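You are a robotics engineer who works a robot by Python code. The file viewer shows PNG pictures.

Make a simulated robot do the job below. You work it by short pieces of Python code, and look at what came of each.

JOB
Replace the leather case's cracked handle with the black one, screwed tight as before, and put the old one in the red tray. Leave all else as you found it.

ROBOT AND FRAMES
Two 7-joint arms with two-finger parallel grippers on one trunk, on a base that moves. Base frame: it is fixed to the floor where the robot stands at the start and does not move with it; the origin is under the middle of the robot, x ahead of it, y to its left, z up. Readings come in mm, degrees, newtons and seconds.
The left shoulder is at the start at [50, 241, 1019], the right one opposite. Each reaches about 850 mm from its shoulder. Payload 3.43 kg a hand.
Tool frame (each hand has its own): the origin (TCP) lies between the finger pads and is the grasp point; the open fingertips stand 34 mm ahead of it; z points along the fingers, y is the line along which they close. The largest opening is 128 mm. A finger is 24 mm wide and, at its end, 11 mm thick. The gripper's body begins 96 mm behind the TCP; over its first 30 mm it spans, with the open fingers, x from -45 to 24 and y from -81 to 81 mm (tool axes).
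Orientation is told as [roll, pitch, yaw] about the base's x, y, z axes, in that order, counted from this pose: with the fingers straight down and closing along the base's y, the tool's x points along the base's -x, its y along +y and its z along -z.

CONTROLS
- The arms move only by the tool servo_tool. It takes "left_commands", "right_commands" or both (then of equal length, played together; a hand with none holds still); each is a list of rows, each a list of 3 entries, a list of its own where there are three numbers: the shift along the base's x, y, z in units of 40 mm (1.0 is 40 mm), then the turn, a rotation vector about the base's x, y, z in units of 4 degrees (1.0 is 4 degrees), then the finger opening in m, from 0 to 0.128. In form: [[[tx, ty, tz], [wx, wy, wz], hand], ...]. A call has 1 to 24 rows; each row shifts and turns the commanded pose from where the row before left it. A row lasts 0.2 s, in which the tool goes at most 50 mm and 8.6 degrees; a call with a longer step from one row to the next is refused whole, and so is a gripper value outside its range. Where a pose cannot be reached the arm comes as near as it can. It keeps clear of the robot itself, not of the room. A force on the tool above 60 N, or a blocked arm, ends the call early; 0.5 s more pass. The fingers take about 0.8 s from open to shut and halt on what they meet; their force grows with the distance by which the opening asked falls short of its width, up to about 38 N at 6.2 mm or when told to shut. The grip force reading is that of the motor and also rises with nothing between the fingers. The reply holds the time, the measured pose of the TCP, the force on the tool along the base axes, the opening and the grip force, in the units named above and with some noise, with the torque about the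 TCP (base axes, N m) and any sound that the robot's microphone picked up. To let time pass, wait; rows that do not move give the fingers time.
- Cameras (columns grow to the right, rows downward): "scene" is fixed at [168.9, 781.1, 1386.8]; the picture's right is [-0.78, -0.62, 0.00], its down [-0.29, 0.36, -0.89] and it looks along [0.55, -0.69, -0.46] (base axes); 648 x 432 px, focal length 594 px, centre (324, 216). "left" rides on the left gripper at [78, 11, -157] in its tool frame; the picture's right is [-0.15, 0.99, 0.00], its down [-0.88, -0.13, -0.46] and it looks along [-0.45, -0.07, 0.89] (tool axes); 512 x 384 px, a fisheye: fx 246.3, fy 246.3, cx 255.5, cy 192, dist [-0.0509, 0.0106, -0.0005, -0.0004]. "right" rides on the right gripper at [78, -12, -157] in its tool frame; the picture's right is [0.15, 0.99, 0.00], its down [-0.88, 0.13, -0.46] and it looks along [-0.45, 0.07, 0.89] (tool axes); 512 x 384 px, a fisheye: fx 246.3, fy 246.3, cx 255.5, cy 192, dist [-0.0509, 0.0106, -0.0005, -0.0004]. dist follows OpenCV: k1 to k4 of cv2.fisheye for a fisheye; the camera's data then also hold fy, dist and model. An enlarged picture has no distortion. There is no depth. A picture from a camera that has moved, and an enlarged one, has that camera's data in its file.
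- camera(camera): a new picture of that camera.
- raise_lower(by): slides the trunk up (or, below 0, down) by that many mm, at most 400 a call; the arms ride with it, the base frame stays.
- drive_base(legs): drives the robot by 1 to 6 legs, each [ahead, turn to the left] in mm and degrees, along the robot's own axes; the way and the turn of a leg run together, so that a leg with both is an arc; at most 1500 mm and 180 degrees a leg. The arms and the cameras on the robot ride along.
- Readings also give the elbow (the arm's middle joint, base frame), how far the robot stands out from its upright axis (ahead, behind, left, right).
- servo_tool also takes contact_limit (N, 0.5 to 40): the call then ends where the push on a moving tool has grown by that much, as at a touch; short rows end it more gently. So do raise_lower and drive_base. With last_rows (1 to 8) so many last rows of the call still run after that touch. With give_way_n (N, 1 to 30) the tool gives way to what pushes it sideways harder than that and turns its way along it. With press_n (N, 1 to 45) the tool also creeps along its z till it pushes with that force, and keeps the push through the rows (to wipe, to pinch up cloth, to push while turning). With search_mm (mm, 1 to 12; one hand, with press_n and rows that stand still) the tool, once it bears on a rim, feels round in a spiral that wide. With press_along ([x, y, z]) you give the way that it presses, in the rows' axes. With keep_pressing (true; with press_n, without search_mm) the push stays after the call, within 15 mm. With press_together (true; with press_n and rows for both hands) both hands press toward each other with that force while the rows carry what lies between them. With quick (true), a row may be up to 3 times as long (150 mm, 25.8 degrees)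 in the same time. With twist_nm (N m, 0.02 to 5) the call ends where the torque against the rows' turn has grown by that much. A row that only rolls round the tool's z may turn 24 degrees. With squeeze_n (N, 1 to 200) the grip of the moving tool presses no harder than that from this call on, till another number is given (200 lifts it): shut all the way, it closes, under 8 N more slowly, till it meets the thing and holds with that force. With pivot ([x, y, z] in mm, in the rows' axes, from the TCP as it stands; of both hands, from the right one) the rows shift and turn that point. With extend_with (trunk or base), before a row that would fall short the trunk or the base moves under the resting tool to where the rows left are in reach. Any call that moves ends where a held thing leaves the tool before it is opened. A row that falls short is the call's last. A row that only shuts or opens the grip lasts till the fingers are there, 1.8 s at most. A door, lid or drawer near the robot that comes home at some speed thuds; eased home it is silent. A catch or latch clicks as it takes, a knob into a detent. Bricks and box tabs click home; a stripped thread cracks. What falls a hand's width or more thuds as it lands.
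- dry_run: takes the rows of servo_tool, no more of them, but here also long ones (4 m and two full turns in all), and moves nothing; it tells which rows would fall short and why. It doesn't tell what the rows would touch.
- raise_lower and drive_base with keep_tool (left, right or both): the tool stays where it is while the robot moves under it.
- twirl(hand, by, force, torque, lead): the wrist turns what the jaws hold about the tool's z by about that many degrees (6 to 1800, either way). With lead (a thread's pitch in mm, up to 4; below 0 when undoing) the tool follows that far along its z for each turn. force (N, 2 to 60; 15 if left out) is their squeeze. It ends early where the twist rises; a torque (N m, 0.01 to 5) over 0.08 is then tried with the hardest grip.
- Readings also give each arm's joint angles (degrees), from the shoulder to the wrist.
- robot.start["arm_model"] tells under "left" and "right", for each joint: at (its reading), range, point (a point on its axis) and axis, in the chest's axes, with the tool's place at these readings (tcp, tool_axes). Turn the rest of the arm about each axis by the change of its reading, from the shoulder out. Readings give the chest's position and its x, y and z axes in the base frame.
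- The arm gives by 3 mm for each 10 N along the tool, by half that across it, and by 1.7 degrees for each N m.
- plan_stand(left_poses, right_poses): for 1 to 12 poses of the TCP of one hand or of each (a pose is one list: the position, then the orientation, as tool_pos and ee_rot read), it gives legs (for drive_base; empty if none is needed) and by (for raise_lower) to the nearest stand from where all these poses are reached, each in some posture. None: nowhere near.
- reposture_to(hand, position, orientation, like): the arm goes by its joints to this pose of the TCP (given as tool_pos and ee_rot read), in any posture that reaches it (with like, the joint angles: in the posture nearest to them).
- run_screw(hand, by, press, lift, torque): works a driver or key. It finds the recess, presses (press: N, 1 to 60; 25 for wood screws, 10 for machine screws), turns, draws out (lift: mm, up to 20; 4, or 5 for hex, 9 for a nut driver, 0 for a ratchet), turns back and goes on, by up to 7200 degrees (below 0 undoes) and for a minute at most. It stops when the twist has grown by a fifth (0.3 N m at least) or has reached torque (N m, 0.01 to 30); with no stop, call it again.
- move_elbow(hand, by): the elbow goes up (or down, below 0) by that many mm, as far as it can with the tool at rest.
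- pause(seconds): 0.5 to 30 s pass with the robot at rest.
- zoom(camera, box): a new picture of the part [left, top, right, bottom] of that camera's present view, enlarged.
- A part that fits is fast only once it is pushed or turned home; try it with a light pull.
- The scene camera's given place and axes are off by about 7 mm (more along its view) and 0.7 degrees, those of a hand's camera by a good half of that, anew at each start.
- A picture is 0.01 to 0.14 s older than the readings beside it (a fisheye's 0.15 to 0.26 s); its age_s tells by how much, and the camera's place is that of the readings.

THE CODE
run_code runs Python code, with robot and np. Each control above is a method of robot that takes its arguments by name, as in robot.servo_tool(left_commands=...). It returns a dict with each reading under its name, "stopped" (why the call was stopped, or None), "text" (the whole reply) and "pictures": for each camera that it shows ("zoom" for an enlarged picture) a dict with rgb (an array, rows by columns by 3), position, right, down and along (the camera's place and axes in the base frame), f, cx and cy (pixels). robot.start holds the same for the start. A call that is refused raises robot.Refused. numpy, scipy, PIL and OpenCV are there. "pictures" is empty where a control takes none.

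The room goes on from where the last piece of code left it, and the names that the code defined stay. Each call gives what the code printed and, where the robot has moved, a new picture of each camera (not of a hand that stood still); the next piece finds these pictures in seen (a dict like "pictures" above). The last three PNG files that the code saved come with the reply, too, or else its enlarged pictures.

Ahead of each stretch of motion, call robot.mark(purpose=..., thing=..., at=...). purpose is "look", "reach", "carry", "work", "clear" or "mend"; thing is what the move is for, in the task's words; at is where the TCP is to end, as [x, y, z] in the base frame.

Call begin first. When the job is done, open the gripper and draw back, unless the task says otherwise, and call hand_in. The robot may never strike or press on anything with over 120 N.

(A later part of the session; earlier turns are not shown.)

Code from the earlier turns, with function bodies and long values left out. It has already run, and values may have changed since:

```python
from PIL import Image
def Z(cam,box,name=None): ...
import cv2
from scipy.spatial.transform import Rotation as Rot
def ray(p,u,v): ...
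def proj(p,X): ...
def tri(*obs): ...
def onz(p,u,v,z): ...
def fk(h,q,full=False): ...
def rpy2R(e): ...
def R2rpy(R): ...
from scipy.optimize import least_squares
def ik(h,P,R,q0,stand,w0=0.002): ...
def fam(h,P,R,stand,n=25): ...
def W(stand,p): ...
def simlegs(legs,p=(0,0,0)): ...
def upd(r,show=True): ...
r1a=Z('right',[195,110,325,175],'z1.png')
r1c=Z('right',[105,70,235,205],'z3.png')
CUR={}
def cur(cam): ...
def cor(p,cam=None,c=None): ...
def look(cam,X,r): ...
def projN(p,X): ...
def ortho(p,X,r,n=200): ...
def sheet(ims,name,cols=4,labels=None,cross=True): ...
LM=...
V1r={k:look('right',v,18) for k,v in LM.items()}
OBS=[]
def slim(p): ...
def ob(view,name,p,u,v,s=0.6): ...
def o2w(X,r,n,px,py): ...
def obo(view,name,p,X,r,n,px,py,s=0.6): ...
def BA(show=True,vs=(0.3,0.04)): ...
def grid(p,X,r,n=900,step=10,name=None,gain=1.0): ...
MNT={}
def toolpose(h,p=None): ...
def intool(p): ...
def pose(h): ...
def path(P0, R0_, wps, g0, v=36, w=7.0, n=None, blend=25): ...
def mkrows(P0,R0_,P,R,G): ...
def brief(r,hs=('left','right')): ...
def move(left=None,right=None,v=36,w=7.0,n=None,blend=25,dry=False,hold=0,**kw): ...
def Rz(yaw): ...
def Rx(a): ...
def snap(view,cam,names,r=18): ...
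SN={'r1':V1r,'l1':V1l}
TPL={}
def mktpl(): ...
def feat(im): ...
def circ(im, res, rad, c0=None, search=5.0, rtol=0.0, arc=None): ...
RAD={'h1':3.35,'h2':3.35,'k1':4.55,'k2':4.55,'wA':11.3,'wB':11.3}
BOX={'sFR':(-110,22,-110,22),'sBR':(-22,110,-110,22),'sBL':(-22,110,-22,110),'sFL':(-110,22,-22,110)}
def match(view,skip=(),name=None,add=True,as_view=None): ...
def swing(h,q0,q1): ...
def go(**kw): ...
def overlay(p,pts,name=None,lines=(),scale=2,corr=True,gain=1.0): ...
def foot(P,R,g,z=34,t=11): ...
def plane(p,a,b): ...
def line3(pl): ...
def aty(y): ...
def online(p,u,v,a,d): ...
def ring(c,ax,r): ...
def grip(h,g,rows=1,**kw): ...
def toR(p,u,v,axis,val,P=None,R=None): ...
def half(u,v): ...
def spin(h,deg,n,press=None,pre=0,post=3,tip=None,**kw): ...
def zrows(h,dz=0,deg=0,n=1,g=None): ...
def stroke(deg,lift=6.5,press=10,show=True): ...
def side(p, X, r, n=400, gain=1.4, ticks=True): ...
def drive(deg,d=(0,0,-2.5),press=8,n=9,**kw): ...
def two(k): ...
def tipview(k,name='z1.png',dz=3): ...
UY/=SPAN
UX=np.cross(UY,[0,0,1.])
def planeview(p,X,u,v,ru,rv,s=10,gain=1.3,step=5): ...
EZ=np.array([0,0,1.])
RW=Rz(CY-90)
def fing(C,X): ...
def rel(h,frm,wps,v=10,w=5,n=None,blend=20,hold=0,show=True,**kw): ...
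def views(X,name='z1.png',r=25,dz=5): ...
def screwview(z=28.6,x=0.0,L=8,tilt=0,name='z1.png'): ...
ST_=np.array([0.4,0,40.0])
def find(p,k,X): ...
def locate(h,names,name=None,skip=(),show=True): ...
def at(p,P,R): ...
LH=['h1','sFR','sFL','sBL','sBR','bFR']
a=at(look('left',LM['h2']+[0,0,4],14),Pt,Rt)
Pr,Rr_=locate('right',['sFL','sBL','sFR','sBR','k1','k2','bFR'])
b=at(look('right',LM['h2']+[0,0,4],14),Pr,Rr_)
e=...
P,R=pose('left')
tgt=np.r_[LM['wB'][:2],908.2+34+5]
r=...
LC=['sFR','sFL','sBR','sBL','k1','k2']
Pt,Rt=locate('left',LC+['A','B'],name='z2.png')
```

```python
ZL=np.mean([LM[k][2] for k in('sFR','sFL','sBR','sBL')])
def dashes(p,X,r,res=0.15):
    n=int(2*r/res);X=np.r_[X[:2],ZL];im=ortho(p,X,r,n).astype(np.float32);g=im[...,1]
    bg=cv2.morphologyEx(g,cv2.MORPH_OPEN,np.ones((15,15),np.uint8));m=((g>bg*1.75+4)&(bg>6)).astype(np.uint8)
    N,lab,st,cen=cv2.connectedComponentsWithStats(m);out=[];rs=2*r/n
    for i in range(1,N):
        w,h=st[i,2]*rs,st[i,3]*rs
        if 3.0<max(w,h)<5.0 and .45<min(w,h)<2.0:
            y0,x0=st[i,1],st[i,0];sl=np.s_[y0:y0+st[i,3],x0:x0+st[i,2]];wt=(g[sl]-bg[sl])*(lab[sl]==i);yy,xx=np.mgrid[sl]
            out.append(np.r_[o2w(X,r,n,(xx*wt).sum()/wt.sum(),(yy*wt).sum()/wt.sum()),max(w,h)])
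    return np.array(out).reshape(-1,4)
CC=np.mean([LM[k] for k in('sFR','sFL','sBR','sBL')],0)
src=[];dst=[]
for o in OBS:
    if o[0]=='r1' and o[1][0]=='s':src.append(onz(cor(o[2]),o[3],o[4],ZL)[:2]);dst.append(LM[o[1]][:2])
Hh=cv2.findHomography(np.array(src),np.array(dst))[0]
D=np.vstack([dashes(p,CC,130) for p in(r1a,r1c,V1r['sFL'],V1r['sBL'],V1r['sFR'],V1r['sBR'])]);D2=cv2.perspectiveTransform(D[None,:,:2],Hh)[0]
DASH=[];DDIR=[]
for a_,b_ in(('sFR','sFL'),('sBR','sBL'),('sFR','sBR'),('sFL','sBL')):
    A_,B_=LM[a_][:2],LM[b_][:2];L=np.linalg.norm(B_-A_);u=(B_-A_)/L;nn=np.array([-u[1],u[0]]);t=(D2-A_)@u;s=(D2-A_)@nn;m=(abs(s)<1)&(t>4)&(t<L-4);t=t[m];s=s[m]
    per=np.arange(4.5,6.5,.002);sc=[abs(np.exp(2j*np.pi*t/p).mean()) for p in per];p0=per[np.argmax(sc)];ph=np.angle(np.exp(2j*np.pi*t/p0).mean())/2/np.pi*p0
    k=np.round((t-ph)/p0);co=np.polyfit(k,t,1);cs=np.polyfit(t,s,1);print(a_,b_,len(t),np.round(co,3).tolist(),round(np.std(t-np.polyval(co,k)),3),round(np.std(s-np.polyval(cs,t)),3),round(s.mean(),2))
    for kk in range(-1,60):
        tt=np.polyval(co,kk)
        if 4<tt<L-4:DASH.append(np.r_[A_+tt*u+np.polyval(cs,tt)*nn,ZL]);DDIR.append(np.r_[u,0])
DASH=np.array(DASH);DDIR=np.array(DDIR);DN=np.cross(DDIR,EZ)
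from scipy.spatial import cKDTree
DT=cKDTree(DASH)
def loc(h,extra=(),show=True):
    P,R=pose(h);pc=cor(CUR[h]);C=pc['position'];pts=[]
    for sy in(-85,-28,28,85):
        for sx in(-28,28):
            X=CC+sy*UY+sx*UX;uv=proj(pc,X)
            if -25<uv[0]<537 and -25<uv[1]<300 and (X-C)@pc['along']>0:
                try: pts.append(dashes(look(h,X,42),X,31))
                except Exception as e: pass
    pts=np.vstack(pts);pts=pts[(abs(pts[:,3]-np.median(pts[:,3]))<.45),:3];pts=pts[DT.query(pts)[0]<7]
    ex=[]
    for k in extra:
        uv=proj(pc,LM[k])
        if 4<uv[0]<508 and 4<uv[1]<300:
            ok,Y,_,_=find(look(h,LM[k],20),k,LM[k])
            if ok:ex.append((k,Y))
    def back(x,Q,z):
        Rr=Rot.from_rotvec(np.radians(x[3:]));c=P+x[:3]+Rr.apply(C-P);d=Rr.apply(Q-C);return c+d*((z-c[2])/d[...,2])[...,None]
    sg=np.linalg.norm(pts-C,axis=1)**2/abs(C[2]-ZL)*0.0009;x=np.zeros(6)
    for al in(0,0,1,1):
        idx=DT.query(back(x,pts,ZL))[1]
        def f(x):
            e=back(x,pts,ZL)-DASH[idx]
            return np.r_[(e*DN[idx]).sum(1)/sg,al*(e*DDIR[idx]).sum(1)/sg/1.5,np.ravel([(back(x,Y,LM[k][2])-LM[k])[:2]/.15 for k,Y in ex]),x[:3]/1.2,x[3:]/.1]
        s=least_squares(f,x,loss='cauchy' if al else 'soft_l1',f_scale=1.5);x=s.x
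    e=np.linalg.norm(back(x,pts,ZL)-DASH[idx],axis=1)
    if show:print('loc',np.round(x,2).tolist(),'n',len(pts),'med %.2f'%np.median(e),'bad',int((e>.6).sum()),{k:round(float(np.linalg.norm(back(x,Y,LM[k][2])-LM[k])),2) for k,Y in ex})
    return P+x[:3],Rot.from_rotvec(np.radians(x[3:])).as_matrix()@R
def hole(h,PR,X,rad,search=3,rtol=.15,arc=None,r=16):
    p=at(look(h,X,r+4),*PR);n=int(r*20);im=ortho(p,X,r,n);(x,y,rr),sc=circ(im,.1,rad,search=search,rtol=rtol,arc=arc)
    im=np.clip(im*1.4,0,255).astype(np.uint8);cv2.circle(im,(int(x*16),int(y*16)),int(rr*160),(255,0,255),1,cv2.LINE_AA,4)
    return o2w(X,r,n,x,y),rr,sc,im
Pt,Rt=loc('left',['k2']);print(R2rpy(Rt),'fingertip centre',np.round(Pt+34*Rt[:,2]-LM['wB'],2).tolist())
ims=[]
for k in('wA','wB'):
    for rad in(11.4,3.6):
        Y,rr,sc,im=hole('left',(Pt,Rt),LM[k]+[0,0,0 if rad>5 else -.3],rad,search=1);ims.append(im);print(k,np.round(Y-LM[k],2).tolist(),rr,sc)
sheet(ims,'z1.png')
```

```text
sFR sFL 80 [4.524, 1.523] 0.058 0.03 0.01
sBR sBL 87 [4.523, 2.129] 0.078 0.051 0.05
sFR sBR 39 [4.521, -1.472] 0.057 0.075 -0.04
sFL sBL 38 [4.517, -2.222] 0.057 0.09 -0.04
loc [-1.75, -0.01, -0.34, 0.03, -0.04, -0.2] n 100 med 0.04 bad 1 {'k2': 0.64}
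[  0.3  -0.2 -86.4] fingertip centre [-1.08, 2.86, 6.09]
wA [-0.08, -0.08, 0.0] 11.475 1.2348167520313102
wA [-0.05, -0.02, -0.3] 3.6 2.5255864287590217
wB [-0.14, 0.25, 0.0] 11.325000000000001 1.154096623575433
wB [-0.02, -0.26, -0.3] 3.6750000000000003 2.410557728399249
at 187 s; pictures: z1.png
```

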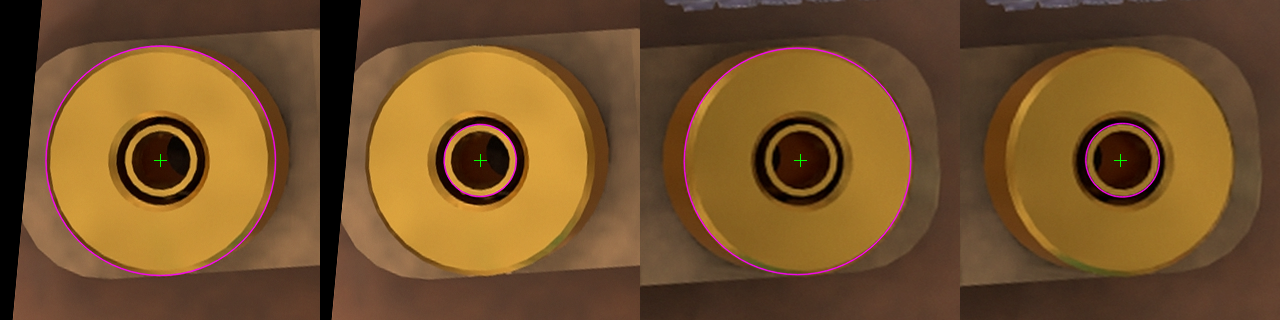

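```python
LM['pA']=np.r_[LM['wA'][:2],908.1];LM['pB']=np.r_[LM['wB'][:2],908.1]
def ft(X,extra=()):
    global Pt,Rt
    Pt,Rt=loc('left',extra);e=Pt+34*Rt[:,2]-X;print('  rpy',np.round(R2rpy(Rt),2).tolist(),'fingertips',np.round(e,2).tolist(),'z',round(Pt[2]-34,2));return e
r=rel('left',(Pt,Rt),[(np.r_[LM['wB'][:2],903.4+34],RW,None)],v=6,hold=2,contact_limit=5)
e=ft(LM['wB'])
if np.linalg.norm(e[:2])<1.5 and 902.4<Pt[2]-34<904.6:
    r=grip('left',0.0,squeeze_n=15);e=ft(LM['wB'])
views(LM['wB']);
```

```text
t 188.6 stopped: None chest z 1127.6
  >> left joints allow a turn about the tool's z of: [160.0, -180.0]
  left [676.92, 241.82, 936.76] [-0.07, 0.26, -86.21] F [-0.3, 0.4, 0.1] M [-0.02, 0.01, -0.01] gap 32.7 gf 0.0 q [90.2, 9.6, -82.0, 96.9, 91.1, -98.2, -7.4]
loc [0.92, 0.12, 0.07, -0.04, 0.05, -0.22] n 98 med 0.05 bad 1 {}
  rpy [-0.12, 0.23, -86.43] fingertips [-0.02, -1.15, -5.02] z 902.83
t 190.0 stopped: None chest z 1127.6
  >> left joints allow a turn about the tool's z of: [160.0, -180.0]
  left [677.12, 241.91, 936.57] [-0.08, 0.26, -86.19] F [-0.3, 0.1, -0.7] M [0.01, 0.0, 0.01] gap 21.1 gf 14.1 q [90.1, 9.6, -82.0, 96.8, 91.1, -98.2, -7.4]
loc [0.72, -0.12, 0.03, -0.05, 0.06, -0.22] n 99 med 0.04 bad 2 {}
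  rpy [-0.14, 0.21, -86.42] fingertips [-0.03, -1.31, -5.25] z 902.6
at 190 s; pictures: scene, left, z1.png
```

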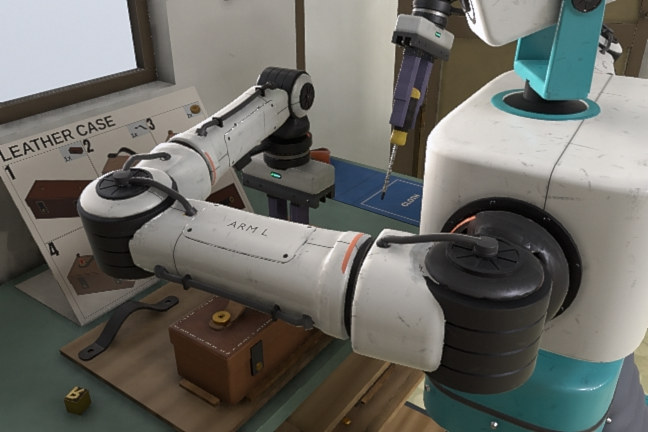

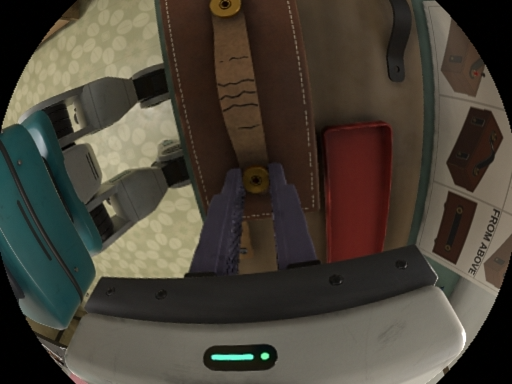

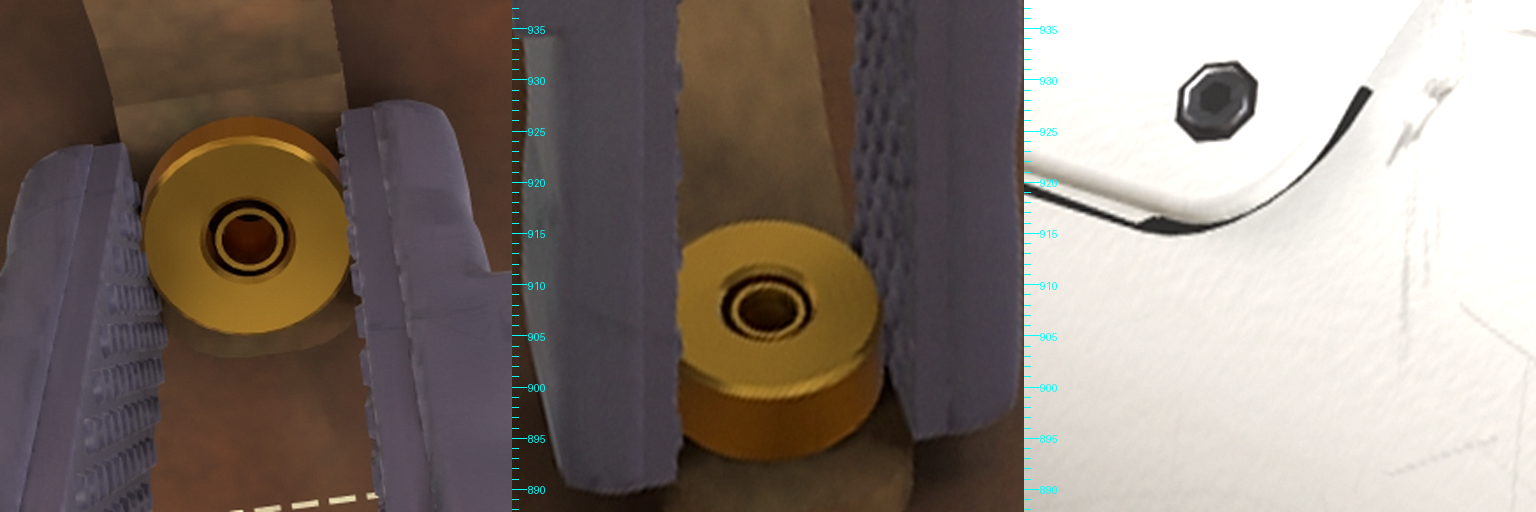

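```python
ZB=811.4
WPB=np.array([698,145,ZB]);WPA=np.array([663,471,ZB])
grid(SN['r2']['sFL'],[650,450,815],60,600,10,'z3.png')
tgt=WPB+[0,-1.3,34+0.9+4]
robot.mark(purpose='carry',thing='right brass washer, to the board',at=(tgt-[0,0,4]).round(1).tolist())
r=rel('left',(Pt,Rt),[(Pt+[0,0,11],None,None)],v=7,contact_limit=6)
if not r['stopped']:
    P1=Pt+[0,0,11]
    r=rel('left',(P1,Rt),[(P1+[0,0,16],None,None),(np.r_[tgt[:2],P1[2]+10],RW,None),(tgt,None,None)],v=24,blend=22)
    r=upd(robot.servo_tool(left_commands=zrows('left',-7,0,4),contact_limit=2.5),False);brief(r,['left'])
views(WPB);views(LM['wB'],'z2.png');
```

```text
t 191.1 stopped: None chest z 1127.6
  >> left joints allow a turn about the tool's z of: [160.0, -180.0]
  left [679.02, 240.94, 947.86] [-0.12, 0.2, -86.18] F [-1.3, 0.8, -1.3] M [0.01, 0.03, 0.01] gap 21.1 gf 13.7 q [91.1, 9.3, -81.0, 96.4, 92.1, -99.2, -7.4]
t 193.7 stopped: None chest z 1127.3
  >> left joints allow a turn about the tool's z of: [160.0, -180.0]
  left [695.83, 142.66, 848.44] [-0.05, 0.05, -86.26] F [0.3, -0.2, -0.2] M [-0.03, -0.02, 0.0] gap 21.1 gf 14.6 q [84.0, -8.5, -91.0, 76.5, 84.2, -88.5, -9.6]
t 195.0 stopped: stopped in row 4 (left hand): the force on the tool changed by as much as was asked; the commanded pose now lies on the row's line, as far along as the tool got chest z 1127.3
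  >> left joints allow a turn about the tool's z of: [160.0, -180.0]
  >> stopped in row 4 (left hand): the force on the tool changed by as much as was asked; the commanded pose now lies on the row's line, as far along as the tool got
  left [697.58, 142.28, 847.36] [0.02, 0.02, -86.15] F [-0.3, -0.2, 0.8] M [0.02, -0.01, -0.01] gap 21.1 gf 14.0 q [83.8, -8.5, -91.1, 76.4, 84.0, -88.4, -9.6]
at 195 s; pictures: scene, left, z3.png, z1.png, z2.png
```

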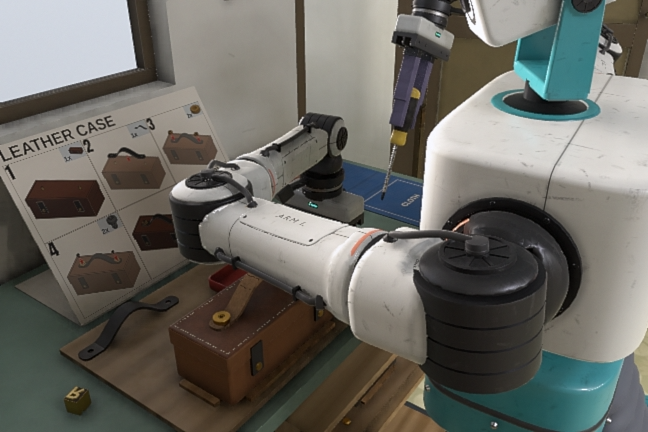

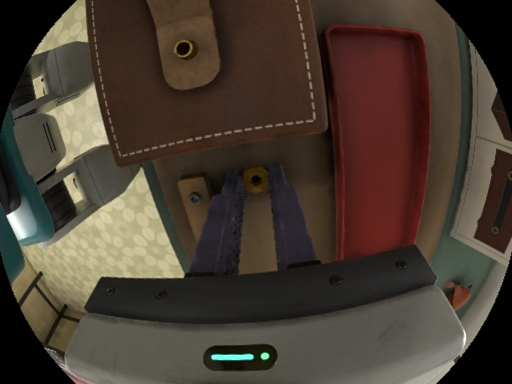

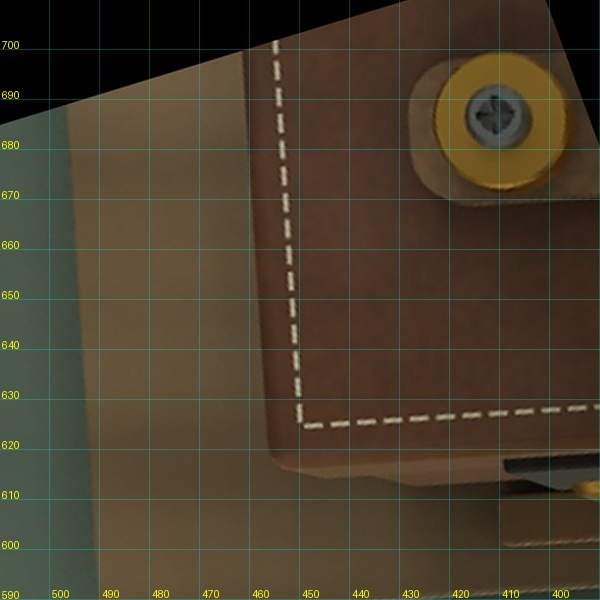

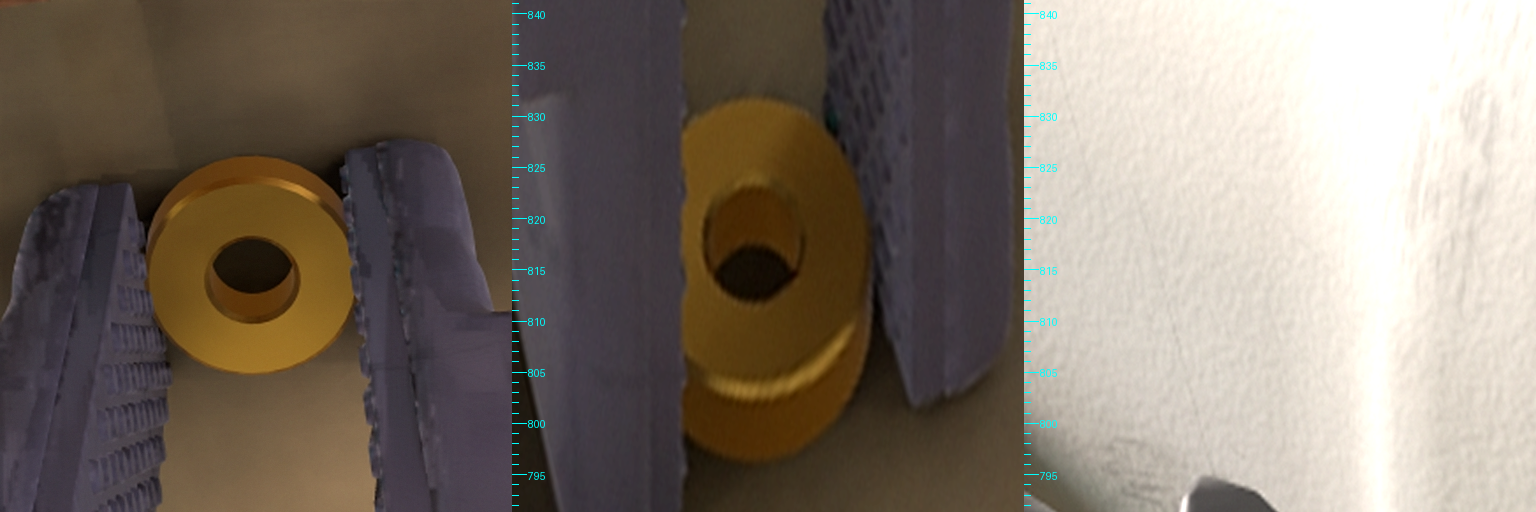

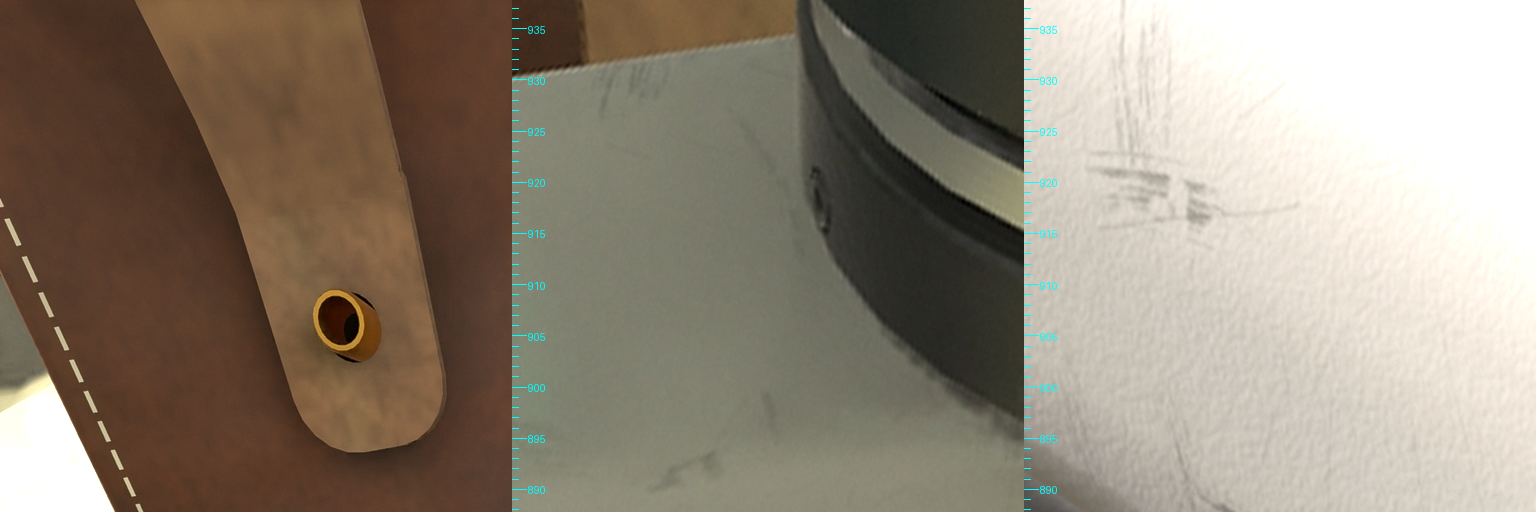

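```python
e=ft(WPB);Y,rr,sc,im=hole('left',(Pt,Rt),Pt+Rt@[1.3,0,28.6],11.4);WPB=Y;print('washer B top',Y,rr,sc);PUT_B=(Pt,Rt)
tr_=at(look('left',[790,160,820],150),Pt,Rt);grid(tr_,[790,170,830],140,840,20,'z3.png',1.5)
robot.mark(purpose='clear',thing='right brass washer, on the board',at=[698,143,900])
r=grip('left',0.032)
tgt=np.r_[LM['wA'][:2],908.2+34+4]
robot.mark(purpose='reach',thing='left brass washer',at=(tgt-[0,0,9]).round(1).tolist())
r=rel('left',(Pt,Rt),[(np.r_[Pt[:2],992],None,None),(np.r_[tgt[:2],992],RW,None),(tgt,None,None)],v=30,blend=30,hold=2)
e=ft(LM['wA'])
r=rel('left',(Pt,Rt),[(np.r_[LM['wA'][:2]+.25*e[:2],903.5+34],RW,None)],v=6,hold=2,contact_limit=5)
e=ft(LM['wA'])
if np.linalg.norm(e[:2])<1.5 and 902.4<Pt[2]-34<904.6:
    r=grip('left',0.0,squeeze_n=15);e=ft(LM['wA'])
views(LM['wA']);grid(at(look('left',[660,460,815],60),Pt,Rt),[660,460,815],50,600,10,'z2.png');
```

```text
loc [-0.96, 1.25, 0.06, -0.04, 0.09, -0.21] n 62 med 0.04 bad 4 {}
  rpy [-0.08, -0.01, -86.36] fingertips [-1.42, -1.48, 2.02] z 813.42
washer B top [696.5 145.1 818.8] 11.325000000000001 0.9363555879627758
t 195.7 stopped: None chest z 1127.3
  >> left joints allow a turn about the tool's z of: [160.0, -180.0]
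  left [697.67, 142.3, 847.35] [0.01, 0.03, -86.15] F [0.1, -0.2, -0.1] M [0.01, 0.03, 0.0] gap 32.3 gf 0.1 q [83.8, -8.5, -91.1, 76.4, 84.0, -88.4, -9.6]
t 199.4 stopped: None chest z 1127.3
  >> left joints allow a turn about the tool's z of: [150.0, -190.0]
  left [668.98, 388.22, 946.63] [0.04, 0.04, -86.05] F [-0.4, 0.1, -1.4] M [0.0, 0.02, -0.01] gap 32.3 gf 0.0 q [91.8, 36.2, -81.7, 111.2, 94.8, -98.2, -19.2]
loc [-0.26, 0.58, 0.49, -0.08, 0.05, -0.37] n 54 med 0.04 bad 4 {}
  rpy [-0.01, -0.04, -86.43] fingertips [0.45, 0.25, 5.27] z 913.12
t 200.8 stopped: None chest z 1127.3
  >> left joints allow a turn about the tool's z of: [150.0, -190.0]
  left [668.33, 386.35, 938.3] [-0.12, 0.02, -86.29] F [-0.6, 0.0, 0.1] M [0.01, -0.01, 0.0] gap 32.3 gf 0.1 q [90.9, 36.0, -82.2, 111.4, 93.7, -97.5, -19.0]
loc [0.92, 1.07, -0.46, -0.01, 0.01, -0.15] n 53 med 0.05 bad 4 {}
  rpy [-0.13, 0.0, -86.43] fingertips [0.91, -1.12, -4.01] z 903.84
t 202.0 stopped: None chest z 1127.3
  >> left joints allow a turn about the tool's z of: [150.0, -190.0]
  left [667.92, 387.83, 939.28] [0.06, -0.36, -86.18] F [-0.5, 0.2, 0.2] M [0.01, 0.02, 0.02] gap 21.3 gf 13.8 q [90.7, 36.4, -82.1, 111.9, 93.6, -97.1, -19.0]
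loc [0.57, -0.19, -1.42, 0.05, 0.01, -0.24] n 66 med 0.03 bad 4 {}
  rpy [0.05, -0.31, -86.42] fingertips [0.27, -1.07, -3.99] z 903.87
at 202 s; pictures: scene, left, z3.png, z1.png, z2.png
```

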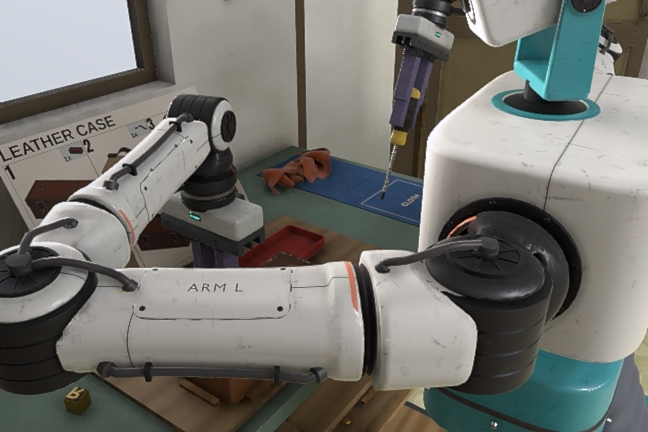

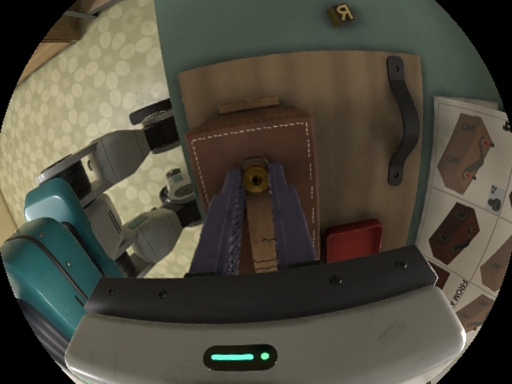

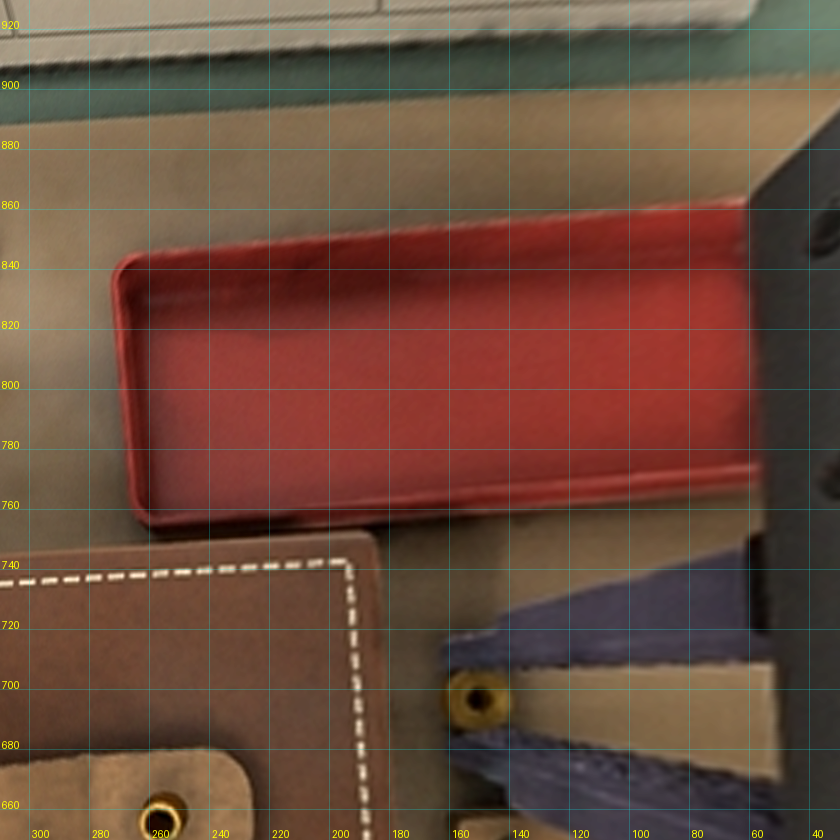

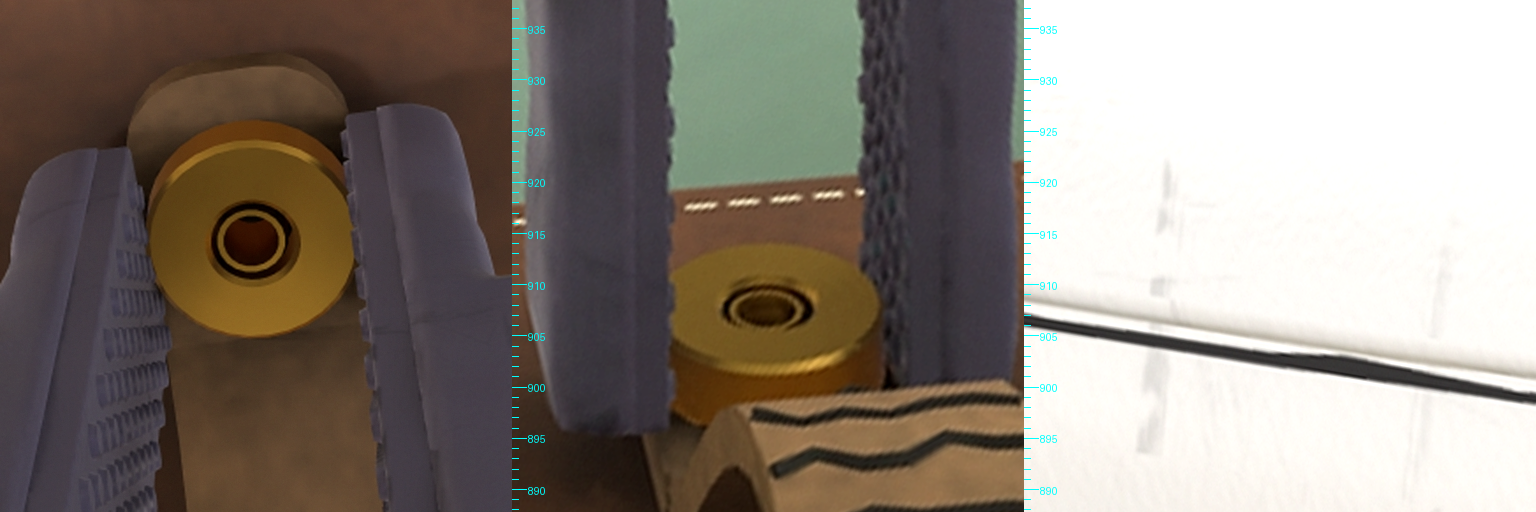

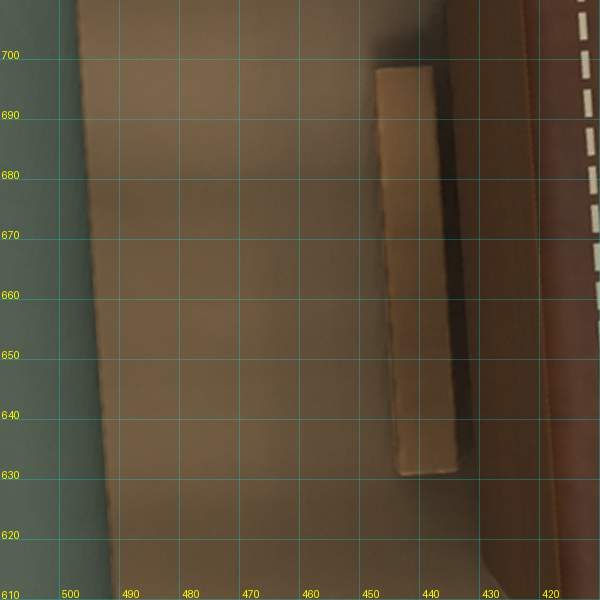

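```python
WPA=np.array([663,470,ZB]);tgt=WPA+[0,-1,34+3+4]
robot.mark(purpose='carry',thing='left brass washer, to the board',at=(tgt-[0,0,4]).round(1).tolist())
r=rel('left',(Pt,Rt),[(Pt+[0,0,11],None,None)],v=7,contact_limit=6)
if not r['stopped']:
    P1=Pt+[0,0,11]
    r=rel('left',(P1,Rt),[(P1+[0,0,12],None,None),(np.r_[tgt[:2],P1[2]+8],RW,None),(tgt,None,None)],v=24,blend=20)
    r=upd(robot.servo_tool(left_commands=zrows('left',-9,0,5),contact_limit=2.5),False);brief(r,['left'])
e=ft(WPA);Y,rr,sc,im=hole('left',(Pt,Rt),Pt+Rt@[1.0,0,29.9],11.4);print('washer A top',Y,rr,sc)
views(WPA);
```

```text
t 203.1 stopped: None chest z 1127.3
  >> left joints allow a turn about the tool's z of: [150.0, -190.0]
  left [668.98, 387.57, 948.96] [0.21, -0.44, -86.31] F [0.6, -0.5, -0.2] M [-0.05, 0.05, -0.02] gap 21.3 gf 13.7 q [91.7, 36.4, -81.2, 111.5, 94.8, -98.2, -19.1]
t 205.5 stopped: None chest z 1127.4
  >> left joints allow a turn about the tool's z of: [140.0, -200.0]
  left [663.4, 470.69, 853.53] [0.07, 0.11, -85.71] F [-1.1, 0.3, -0.2] M [0.02, -0.01, 0.03] gap 21.3 gf 14.0 q [80.9, 50.3, -86.5, 114.2, 83.2, -89.3, -30.4]
t 206.9 stopped: stopped in row 5 (left hand): the force on the tool changed by as much as was asked; the commanded pose now lies on the row's line, as far along as the tool got chest z 1127.4
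  >> left joints allow a turn about the tool's z of: [140.0, -200.0]
  >> stopped in row 5 (left hand): the force on the tool changed by as much as was asked; the commanded pose now lies on the row's line, as far along as the tool got
  left [662.88, 469.71, 848.99] [-0.07, 0.16, -85.81] F [-0.5, -0.1, 0.2] M [0.01, -0.01, -0.01] gap 21.3 gf 14.0 q [80.5, 50.2, -86.7, 114.1, 82.7, -88.9, -30.5]
Traceback (most recent call last):
  File "code66", line 8, in <module>
    e=ft(WPA);Y,rr,sc,im=hole('left',(Pt,Rt),Pt+Rt@[1.0,0,29.9],11.4);print('washer A top',Y,rr,sc)
  File "code63", line 4, in ft
    Pt,Rt=loc('left',extra);e=Pt+34*Rt[:,2]-X;print('  rpy',np.round(R2rpy(Rt),2).tolist(),'fingertips',np.round(e,2).tolist(),'z',round(Pt[2]-34,2));return e
          ~~~^^^^^^^^^^^^^^
  File "code62", line 37, in loc
    pts=np.vstack(pts);pts=pts[(abs(pts[:,3]-np.median(pts[:,3]))<.45),:3];pts=pts[DT.query(pts)[0]<7]
ValueError: need at least one array to concatenate
at 207 s; pictures: scene, left
```

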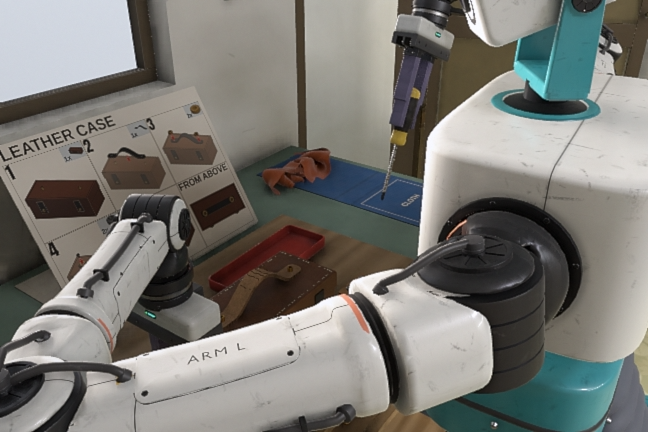

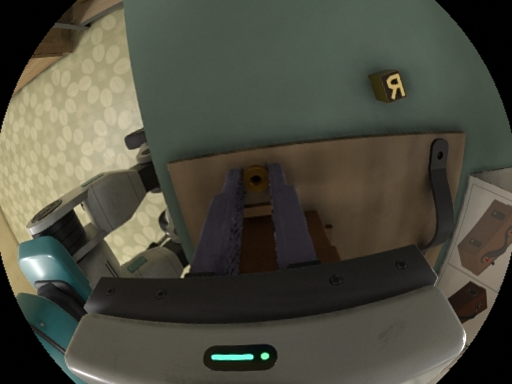

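```python
Pt,Rt=pose('left');Y,rr,sc,im=hole('left',(Pt,Rt),Pt+Rt@[1.0,0,29.9],11.4);print('washer A top',Y,rr,sc);WPA=Y;PUT_A=(Pt,Rt)
robot.mark(purpose='clear',thing='left brass washer, on the board',at=[663,470,900])
r=grip('left',0.032)
MID=(LM['pA']+LM['pB'])/2;tgt=np.r_[MID[:2],936+34+3]
robot.mark(purpose='reach',thing='cracked handle',at=(tgt-[0,0,16]).round(1).tolist())
r=rel('left',(Pt,Rt),[(np.r_[Pt[:2],995],None,None),(np.r_[tgt[:2],995],RW,0.038),(tgt,None,None)],v=30,blend=30,hold=2)
e=ft(MID)
r=rel('left',(Pt,Rt),[(np.r_[MID[:2]+.3*e[:2],923+34],RW,None)],v=8,hold=2,contact_limit=5)
e=ft(MID)
if np.linalg.norm(e[:2])<2 and not r['stopped']:
    r=grip('left',0.0,squeeze_n=22);e=ft(MID)
views(MID+[0,0,20],r=35);
```

```text
washer A top [662.8 470.7 819.1] 11.475 1.0306386397467986
t 207.7 stopped: None chest z 1127.4
  >> left joints allow a turn about the tool's z of: [140.0, -200.0]
  left [662.97, 469.71, 848.99] [-0.07, 0.16, -85.81] F [-0.6, -0.3, -0.2] M [0.01, 0.01, -0.03] gap 32.5 gf 0.1 q [80.5, 50.2, -86.7, 114.1, 82.7, -88.9, -30.5]
t 210.9 stopped: None chest z 1127.3
  >> left joints allow a turn about the tool's z of: [160.0, -220.0]
  left [673.47, 312.9, 972.09] [0.24, -0.03, -86.31] F [0.5, 0.1, -0.4] M [0.03, -0.01, -0.01] gap 38.4 gf 0.1 q [97.4, 22.9, -83.6, 104.7, 98.7, -97.0, -12.0]
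loc [-0.05, 1.24, -0.16, -0.07, 0.03, -0.05] n 105 med 0.04 bad 6 {}
  rpy [0.21, -0.09, -86.36] fingertips [0.51, -1.78, 29.83] z 937.93
t 212.3 stopped: None chest z 1127.3
  >> left joints allow a turn about the tool's z of: [160.0, -220.0]
  left [672.34, 316.24, 956.96] [-0.07, 0.33, -86.34] F [0.5, -0.6, 0.3] M [0.0, 0.02, 0.02] gap 38.4 gf 0.1 q [95.8, 23.3, -84.8, 105.1, 97.1, -96.1, -12.3]
loc [1.58, 0.69, -1.67, -0.13, 0.05, -0.06] n 104 med 0.07 bad 6 {}
  rpy [-0.13, 0.21, -86.41] fingertips [0.81, 1.17, 13.19] z 921.29
t 214.0 stopped: None chest z 1127.3
  >> left joints allow a turn about the tool's z of: [160.0, -220.0]
  left [671.87, 315.94, 956.96] [-0.08, 0.34, -86.28] F [-1.0, -0.7, -0.7] M [0.0, -0.01, 0.0] gap 23.6 gf 22.2 q [95.8, 23.2, -84.8, 105.2, 97.1, -96.1, -12.1]
loc [1.48, 0.47, -1.75, -0.07, 0.02, -0.11] n 107 med 0.04 bad 4 {}
  rpy [-0.1, 0.27, -86.39] fingertips [0.26, 0.69, 13.12] z 921.22
at 214 s; pictures: scene, left, z1.png
```

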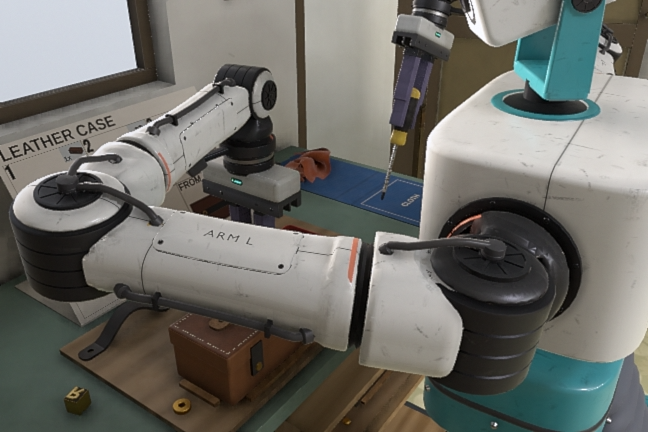

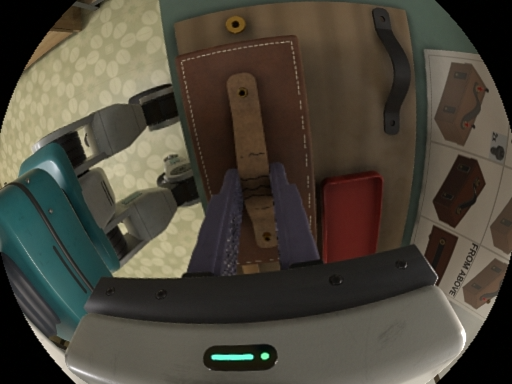

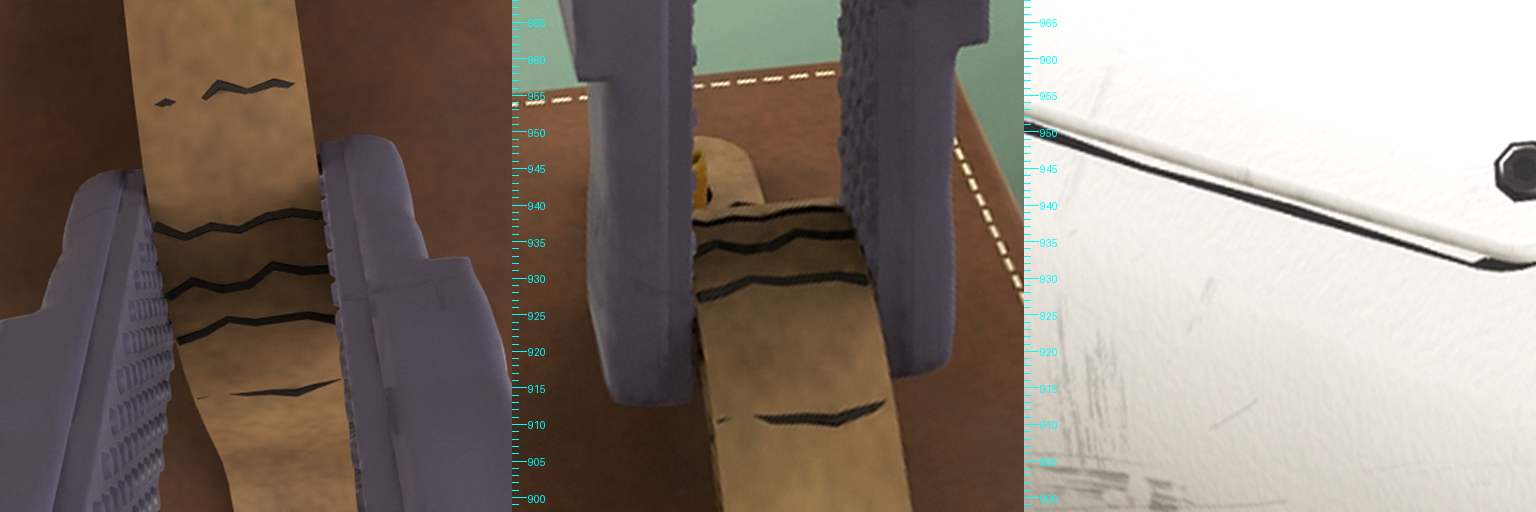

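```python
cur('right');t2=look('right',[805,160,825],150)
sheet([grid(p,[805,160,829],135,675,20,None,1.5) for p in(t2,tr_)],'z1.png',2)
```

```text
at 214 s; pictures: z1.png
```

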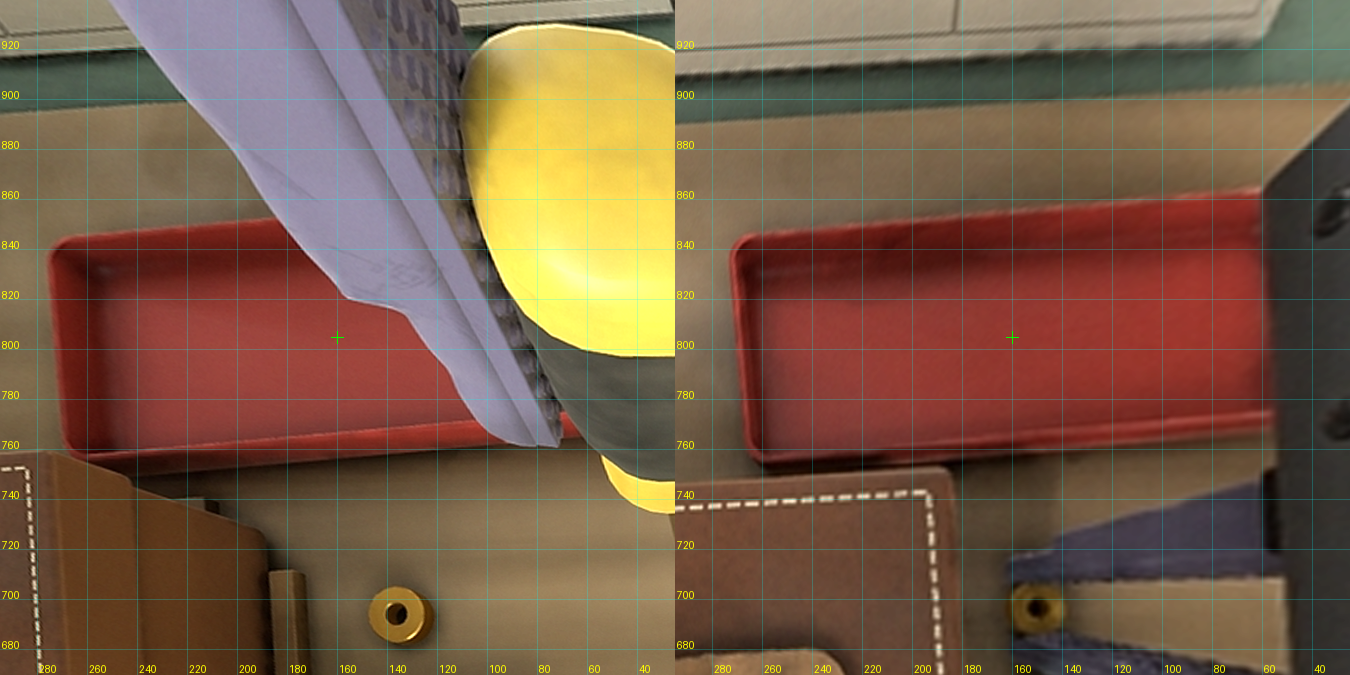

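```python
print('tray right end',onz(cor(r1c),122,325,831),onz(cor(r1c),131,428,831))
RT=Rz(-85.5);tgt=np.array([808,163,814+24+34+6.])
move(left=[(Pt+[0,0,35],None,None),(np.r_[tgt[:2],Pt[2]+25],RT,None),(tgt-[0,0,8],None,None)],dry=True)
robot.mark(purpose='carry',thing='cracked handle to the red tray',at=(tgt-[0,0,6]).round(1).tolist())
r=rel('left',(Pt,Rt),[(Pt+[0,0,15],None,None)],v=7,contact_limit=7)
if not r['stopped']:
    P1=Pt+[0,0,15]
    r=rel('left',(P1,Rt),[(P1+[0,0,20],None,None),(np.r_[tgt[:2],P1[2]+10],RT,None),(tgt,None,None)],v=26,blend=30)
    r=upd(robot.servo_tool(left_commands=zrows('left',-12,0,6),contact_limit=2.5),False);brief(r,['left'])
Image.fromarray(look('left',[808,163,820],130)['rgb']).save('z1.png')
```

```text
tray right end [781.3  37.  831. ] [856.3  44.1 831. ]
12 rows; every row is in reach
t 215.2 stopped: None chest z 1127.3
  >> left joints allow a turn about the tool's z of: [160.0, -190.0]
  left [674.2, 314.31, 971.78] [-0.11, 0.26, -86.29] F [0.5, 1.1, -1.0] M [-0.01, 0.01, -0.03] gap 23.6 gf 21.8 q [97.2, 22.8, -83.4, 104.3, 98.7, -97.7, -12.3]
t 218.5 stopped: None chest z 1127.2
  >> left joints allow a turn about the tool's z of: [130.0, -200.0]
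  left [808.1, 162.67, 880.94] [0.14, -0.2, -85.83] F [-0.5, -0.2, -0.5] M [-0.01, 0.02, -0.01] gap 23.6 gf 22.7 q [89.9, -17.1, -92.6, 42.4, 91.8, -87.9, -34.8]
t 220.0 stopped: stopped in row 5 (left hand): the force on the tool changed by as much as was asked; the commanded pose now lies on the row's line, as far along as the tool got chest z 1127.2
  >> left joints allow a turn about the tool's z of: [130.0, -200.0]
  >> stopped in row 5 (left hand): the force on the tool changed by as much as was asked; the commanded pose now lies on the row's line, as far along as the tool got
  left [808.25, 164.99, 873.93] [0.1, -0.26, -85.8] F [0.0, -0.4, 0.9] M [0.06, 0.02, 0.0] gap 23.6 gf 22.2 q [89.2, -17.0, -92.7, 42.2, 91.3, -87.5, -35.0]
at 220 s; pictures: scene, left, z1.png
```

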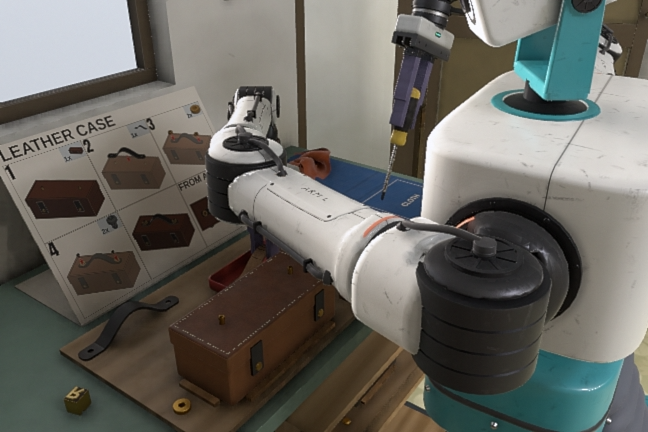

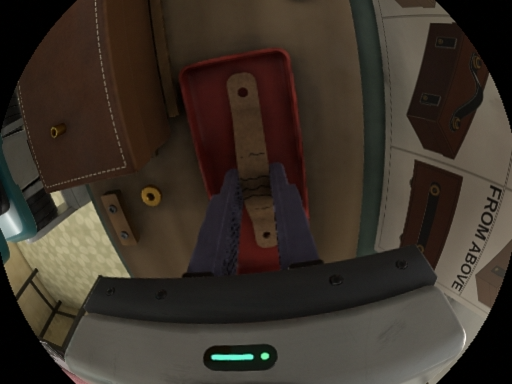

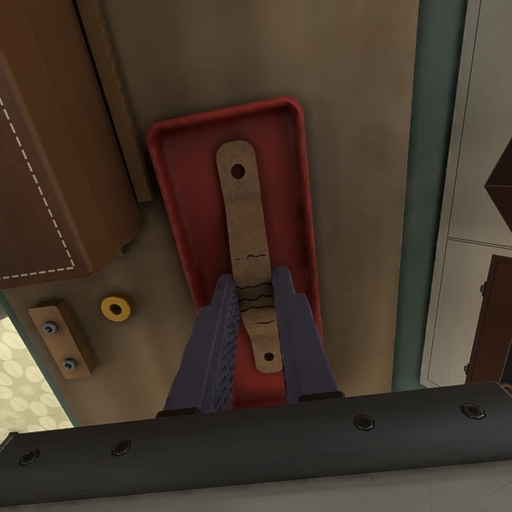

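```python
robot.mark(purpose='clear',thing='cracked handle, in the red tray',at=[808,164,915])
r=grip('left',0.038)
KM=(LM['k1']+LM['k2'])/2;ky=np.degrees(np.arctan2(*(LM['k1']-LM['k2'])[[1,0]]))-180;print(ky);RK=Rz(ky)
tgt=np.r_[KM[:2],850.5+34+3];P,R=pose('left')
robot.mark(purpose='reach',thing='black handle',at=(tgt-[0,0,17]).round(1).tolist())
r=rel('left',(P,R),[(np.r_[P[:2],920],None,None),(np.r_[tgt[:2],920],RK,None),(tgt,None,None)],v=30,blend=22,hold=2)
Pt,Rt=loc('left',['k1','k2']);e=Pt+34*Rt[:,2]-KM;print(e)
hs=[hole('left',(Pt,Rt),LM[k],4.5) for k in('k1','k2')];print([(h[0]-LM[k],h[1],h[2]) for h,k in zip(hs,('k1','k2'))]);sheet([h[3] for h in hs],'z1.png')
```

```text
t 220.5 stopped: None chest z 1127.2
  >> left joints allow a turn about the tool's z of: [130.0, -200.0]
  left [808.18, 163.59, 875.63] [0.12, -0.11, -85.87] F [0.2, -0.3, -0.9] M [0.03, 0.01, 0.02] gap 38.4 gf 0.0 q [89.2, -17.0, -92.7, 42.5, 91.3, -87.5, -34.8]
-86.34123633121118
t 223.6 stopped: None chest z 1127.2
  >> left joints allow a turn about the tool's z of: [110.0, -220.0]
  left [855.46, 411.24, 884.45] [-0.26, 0.08, -85.81] F [-0.5, 0.4, -0.3] M [-0.01, -0.01, 0.01] gap 38.4 gf 0.1 q [89.8, 15.3, -90.8, 56.3, 90.4, -89.3, -53.3]
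loc [0.09, 1.84, 0.68, -0.05, 0.06, -0.04] n 66 med 0.13 bad 4 {'k1': 0.18, 'k2': 0.33}
[ 0.3  0.2 34.5]
[(array([-0. , -0.1,  0. ]), np.float64(4.5), 0.9649829541647321), (array([ 0.1, -0.3,  0. ]), np.float64(4.5), 1.1131657118872178)]
at 224 s; pictures: scene, left, z1.png
```

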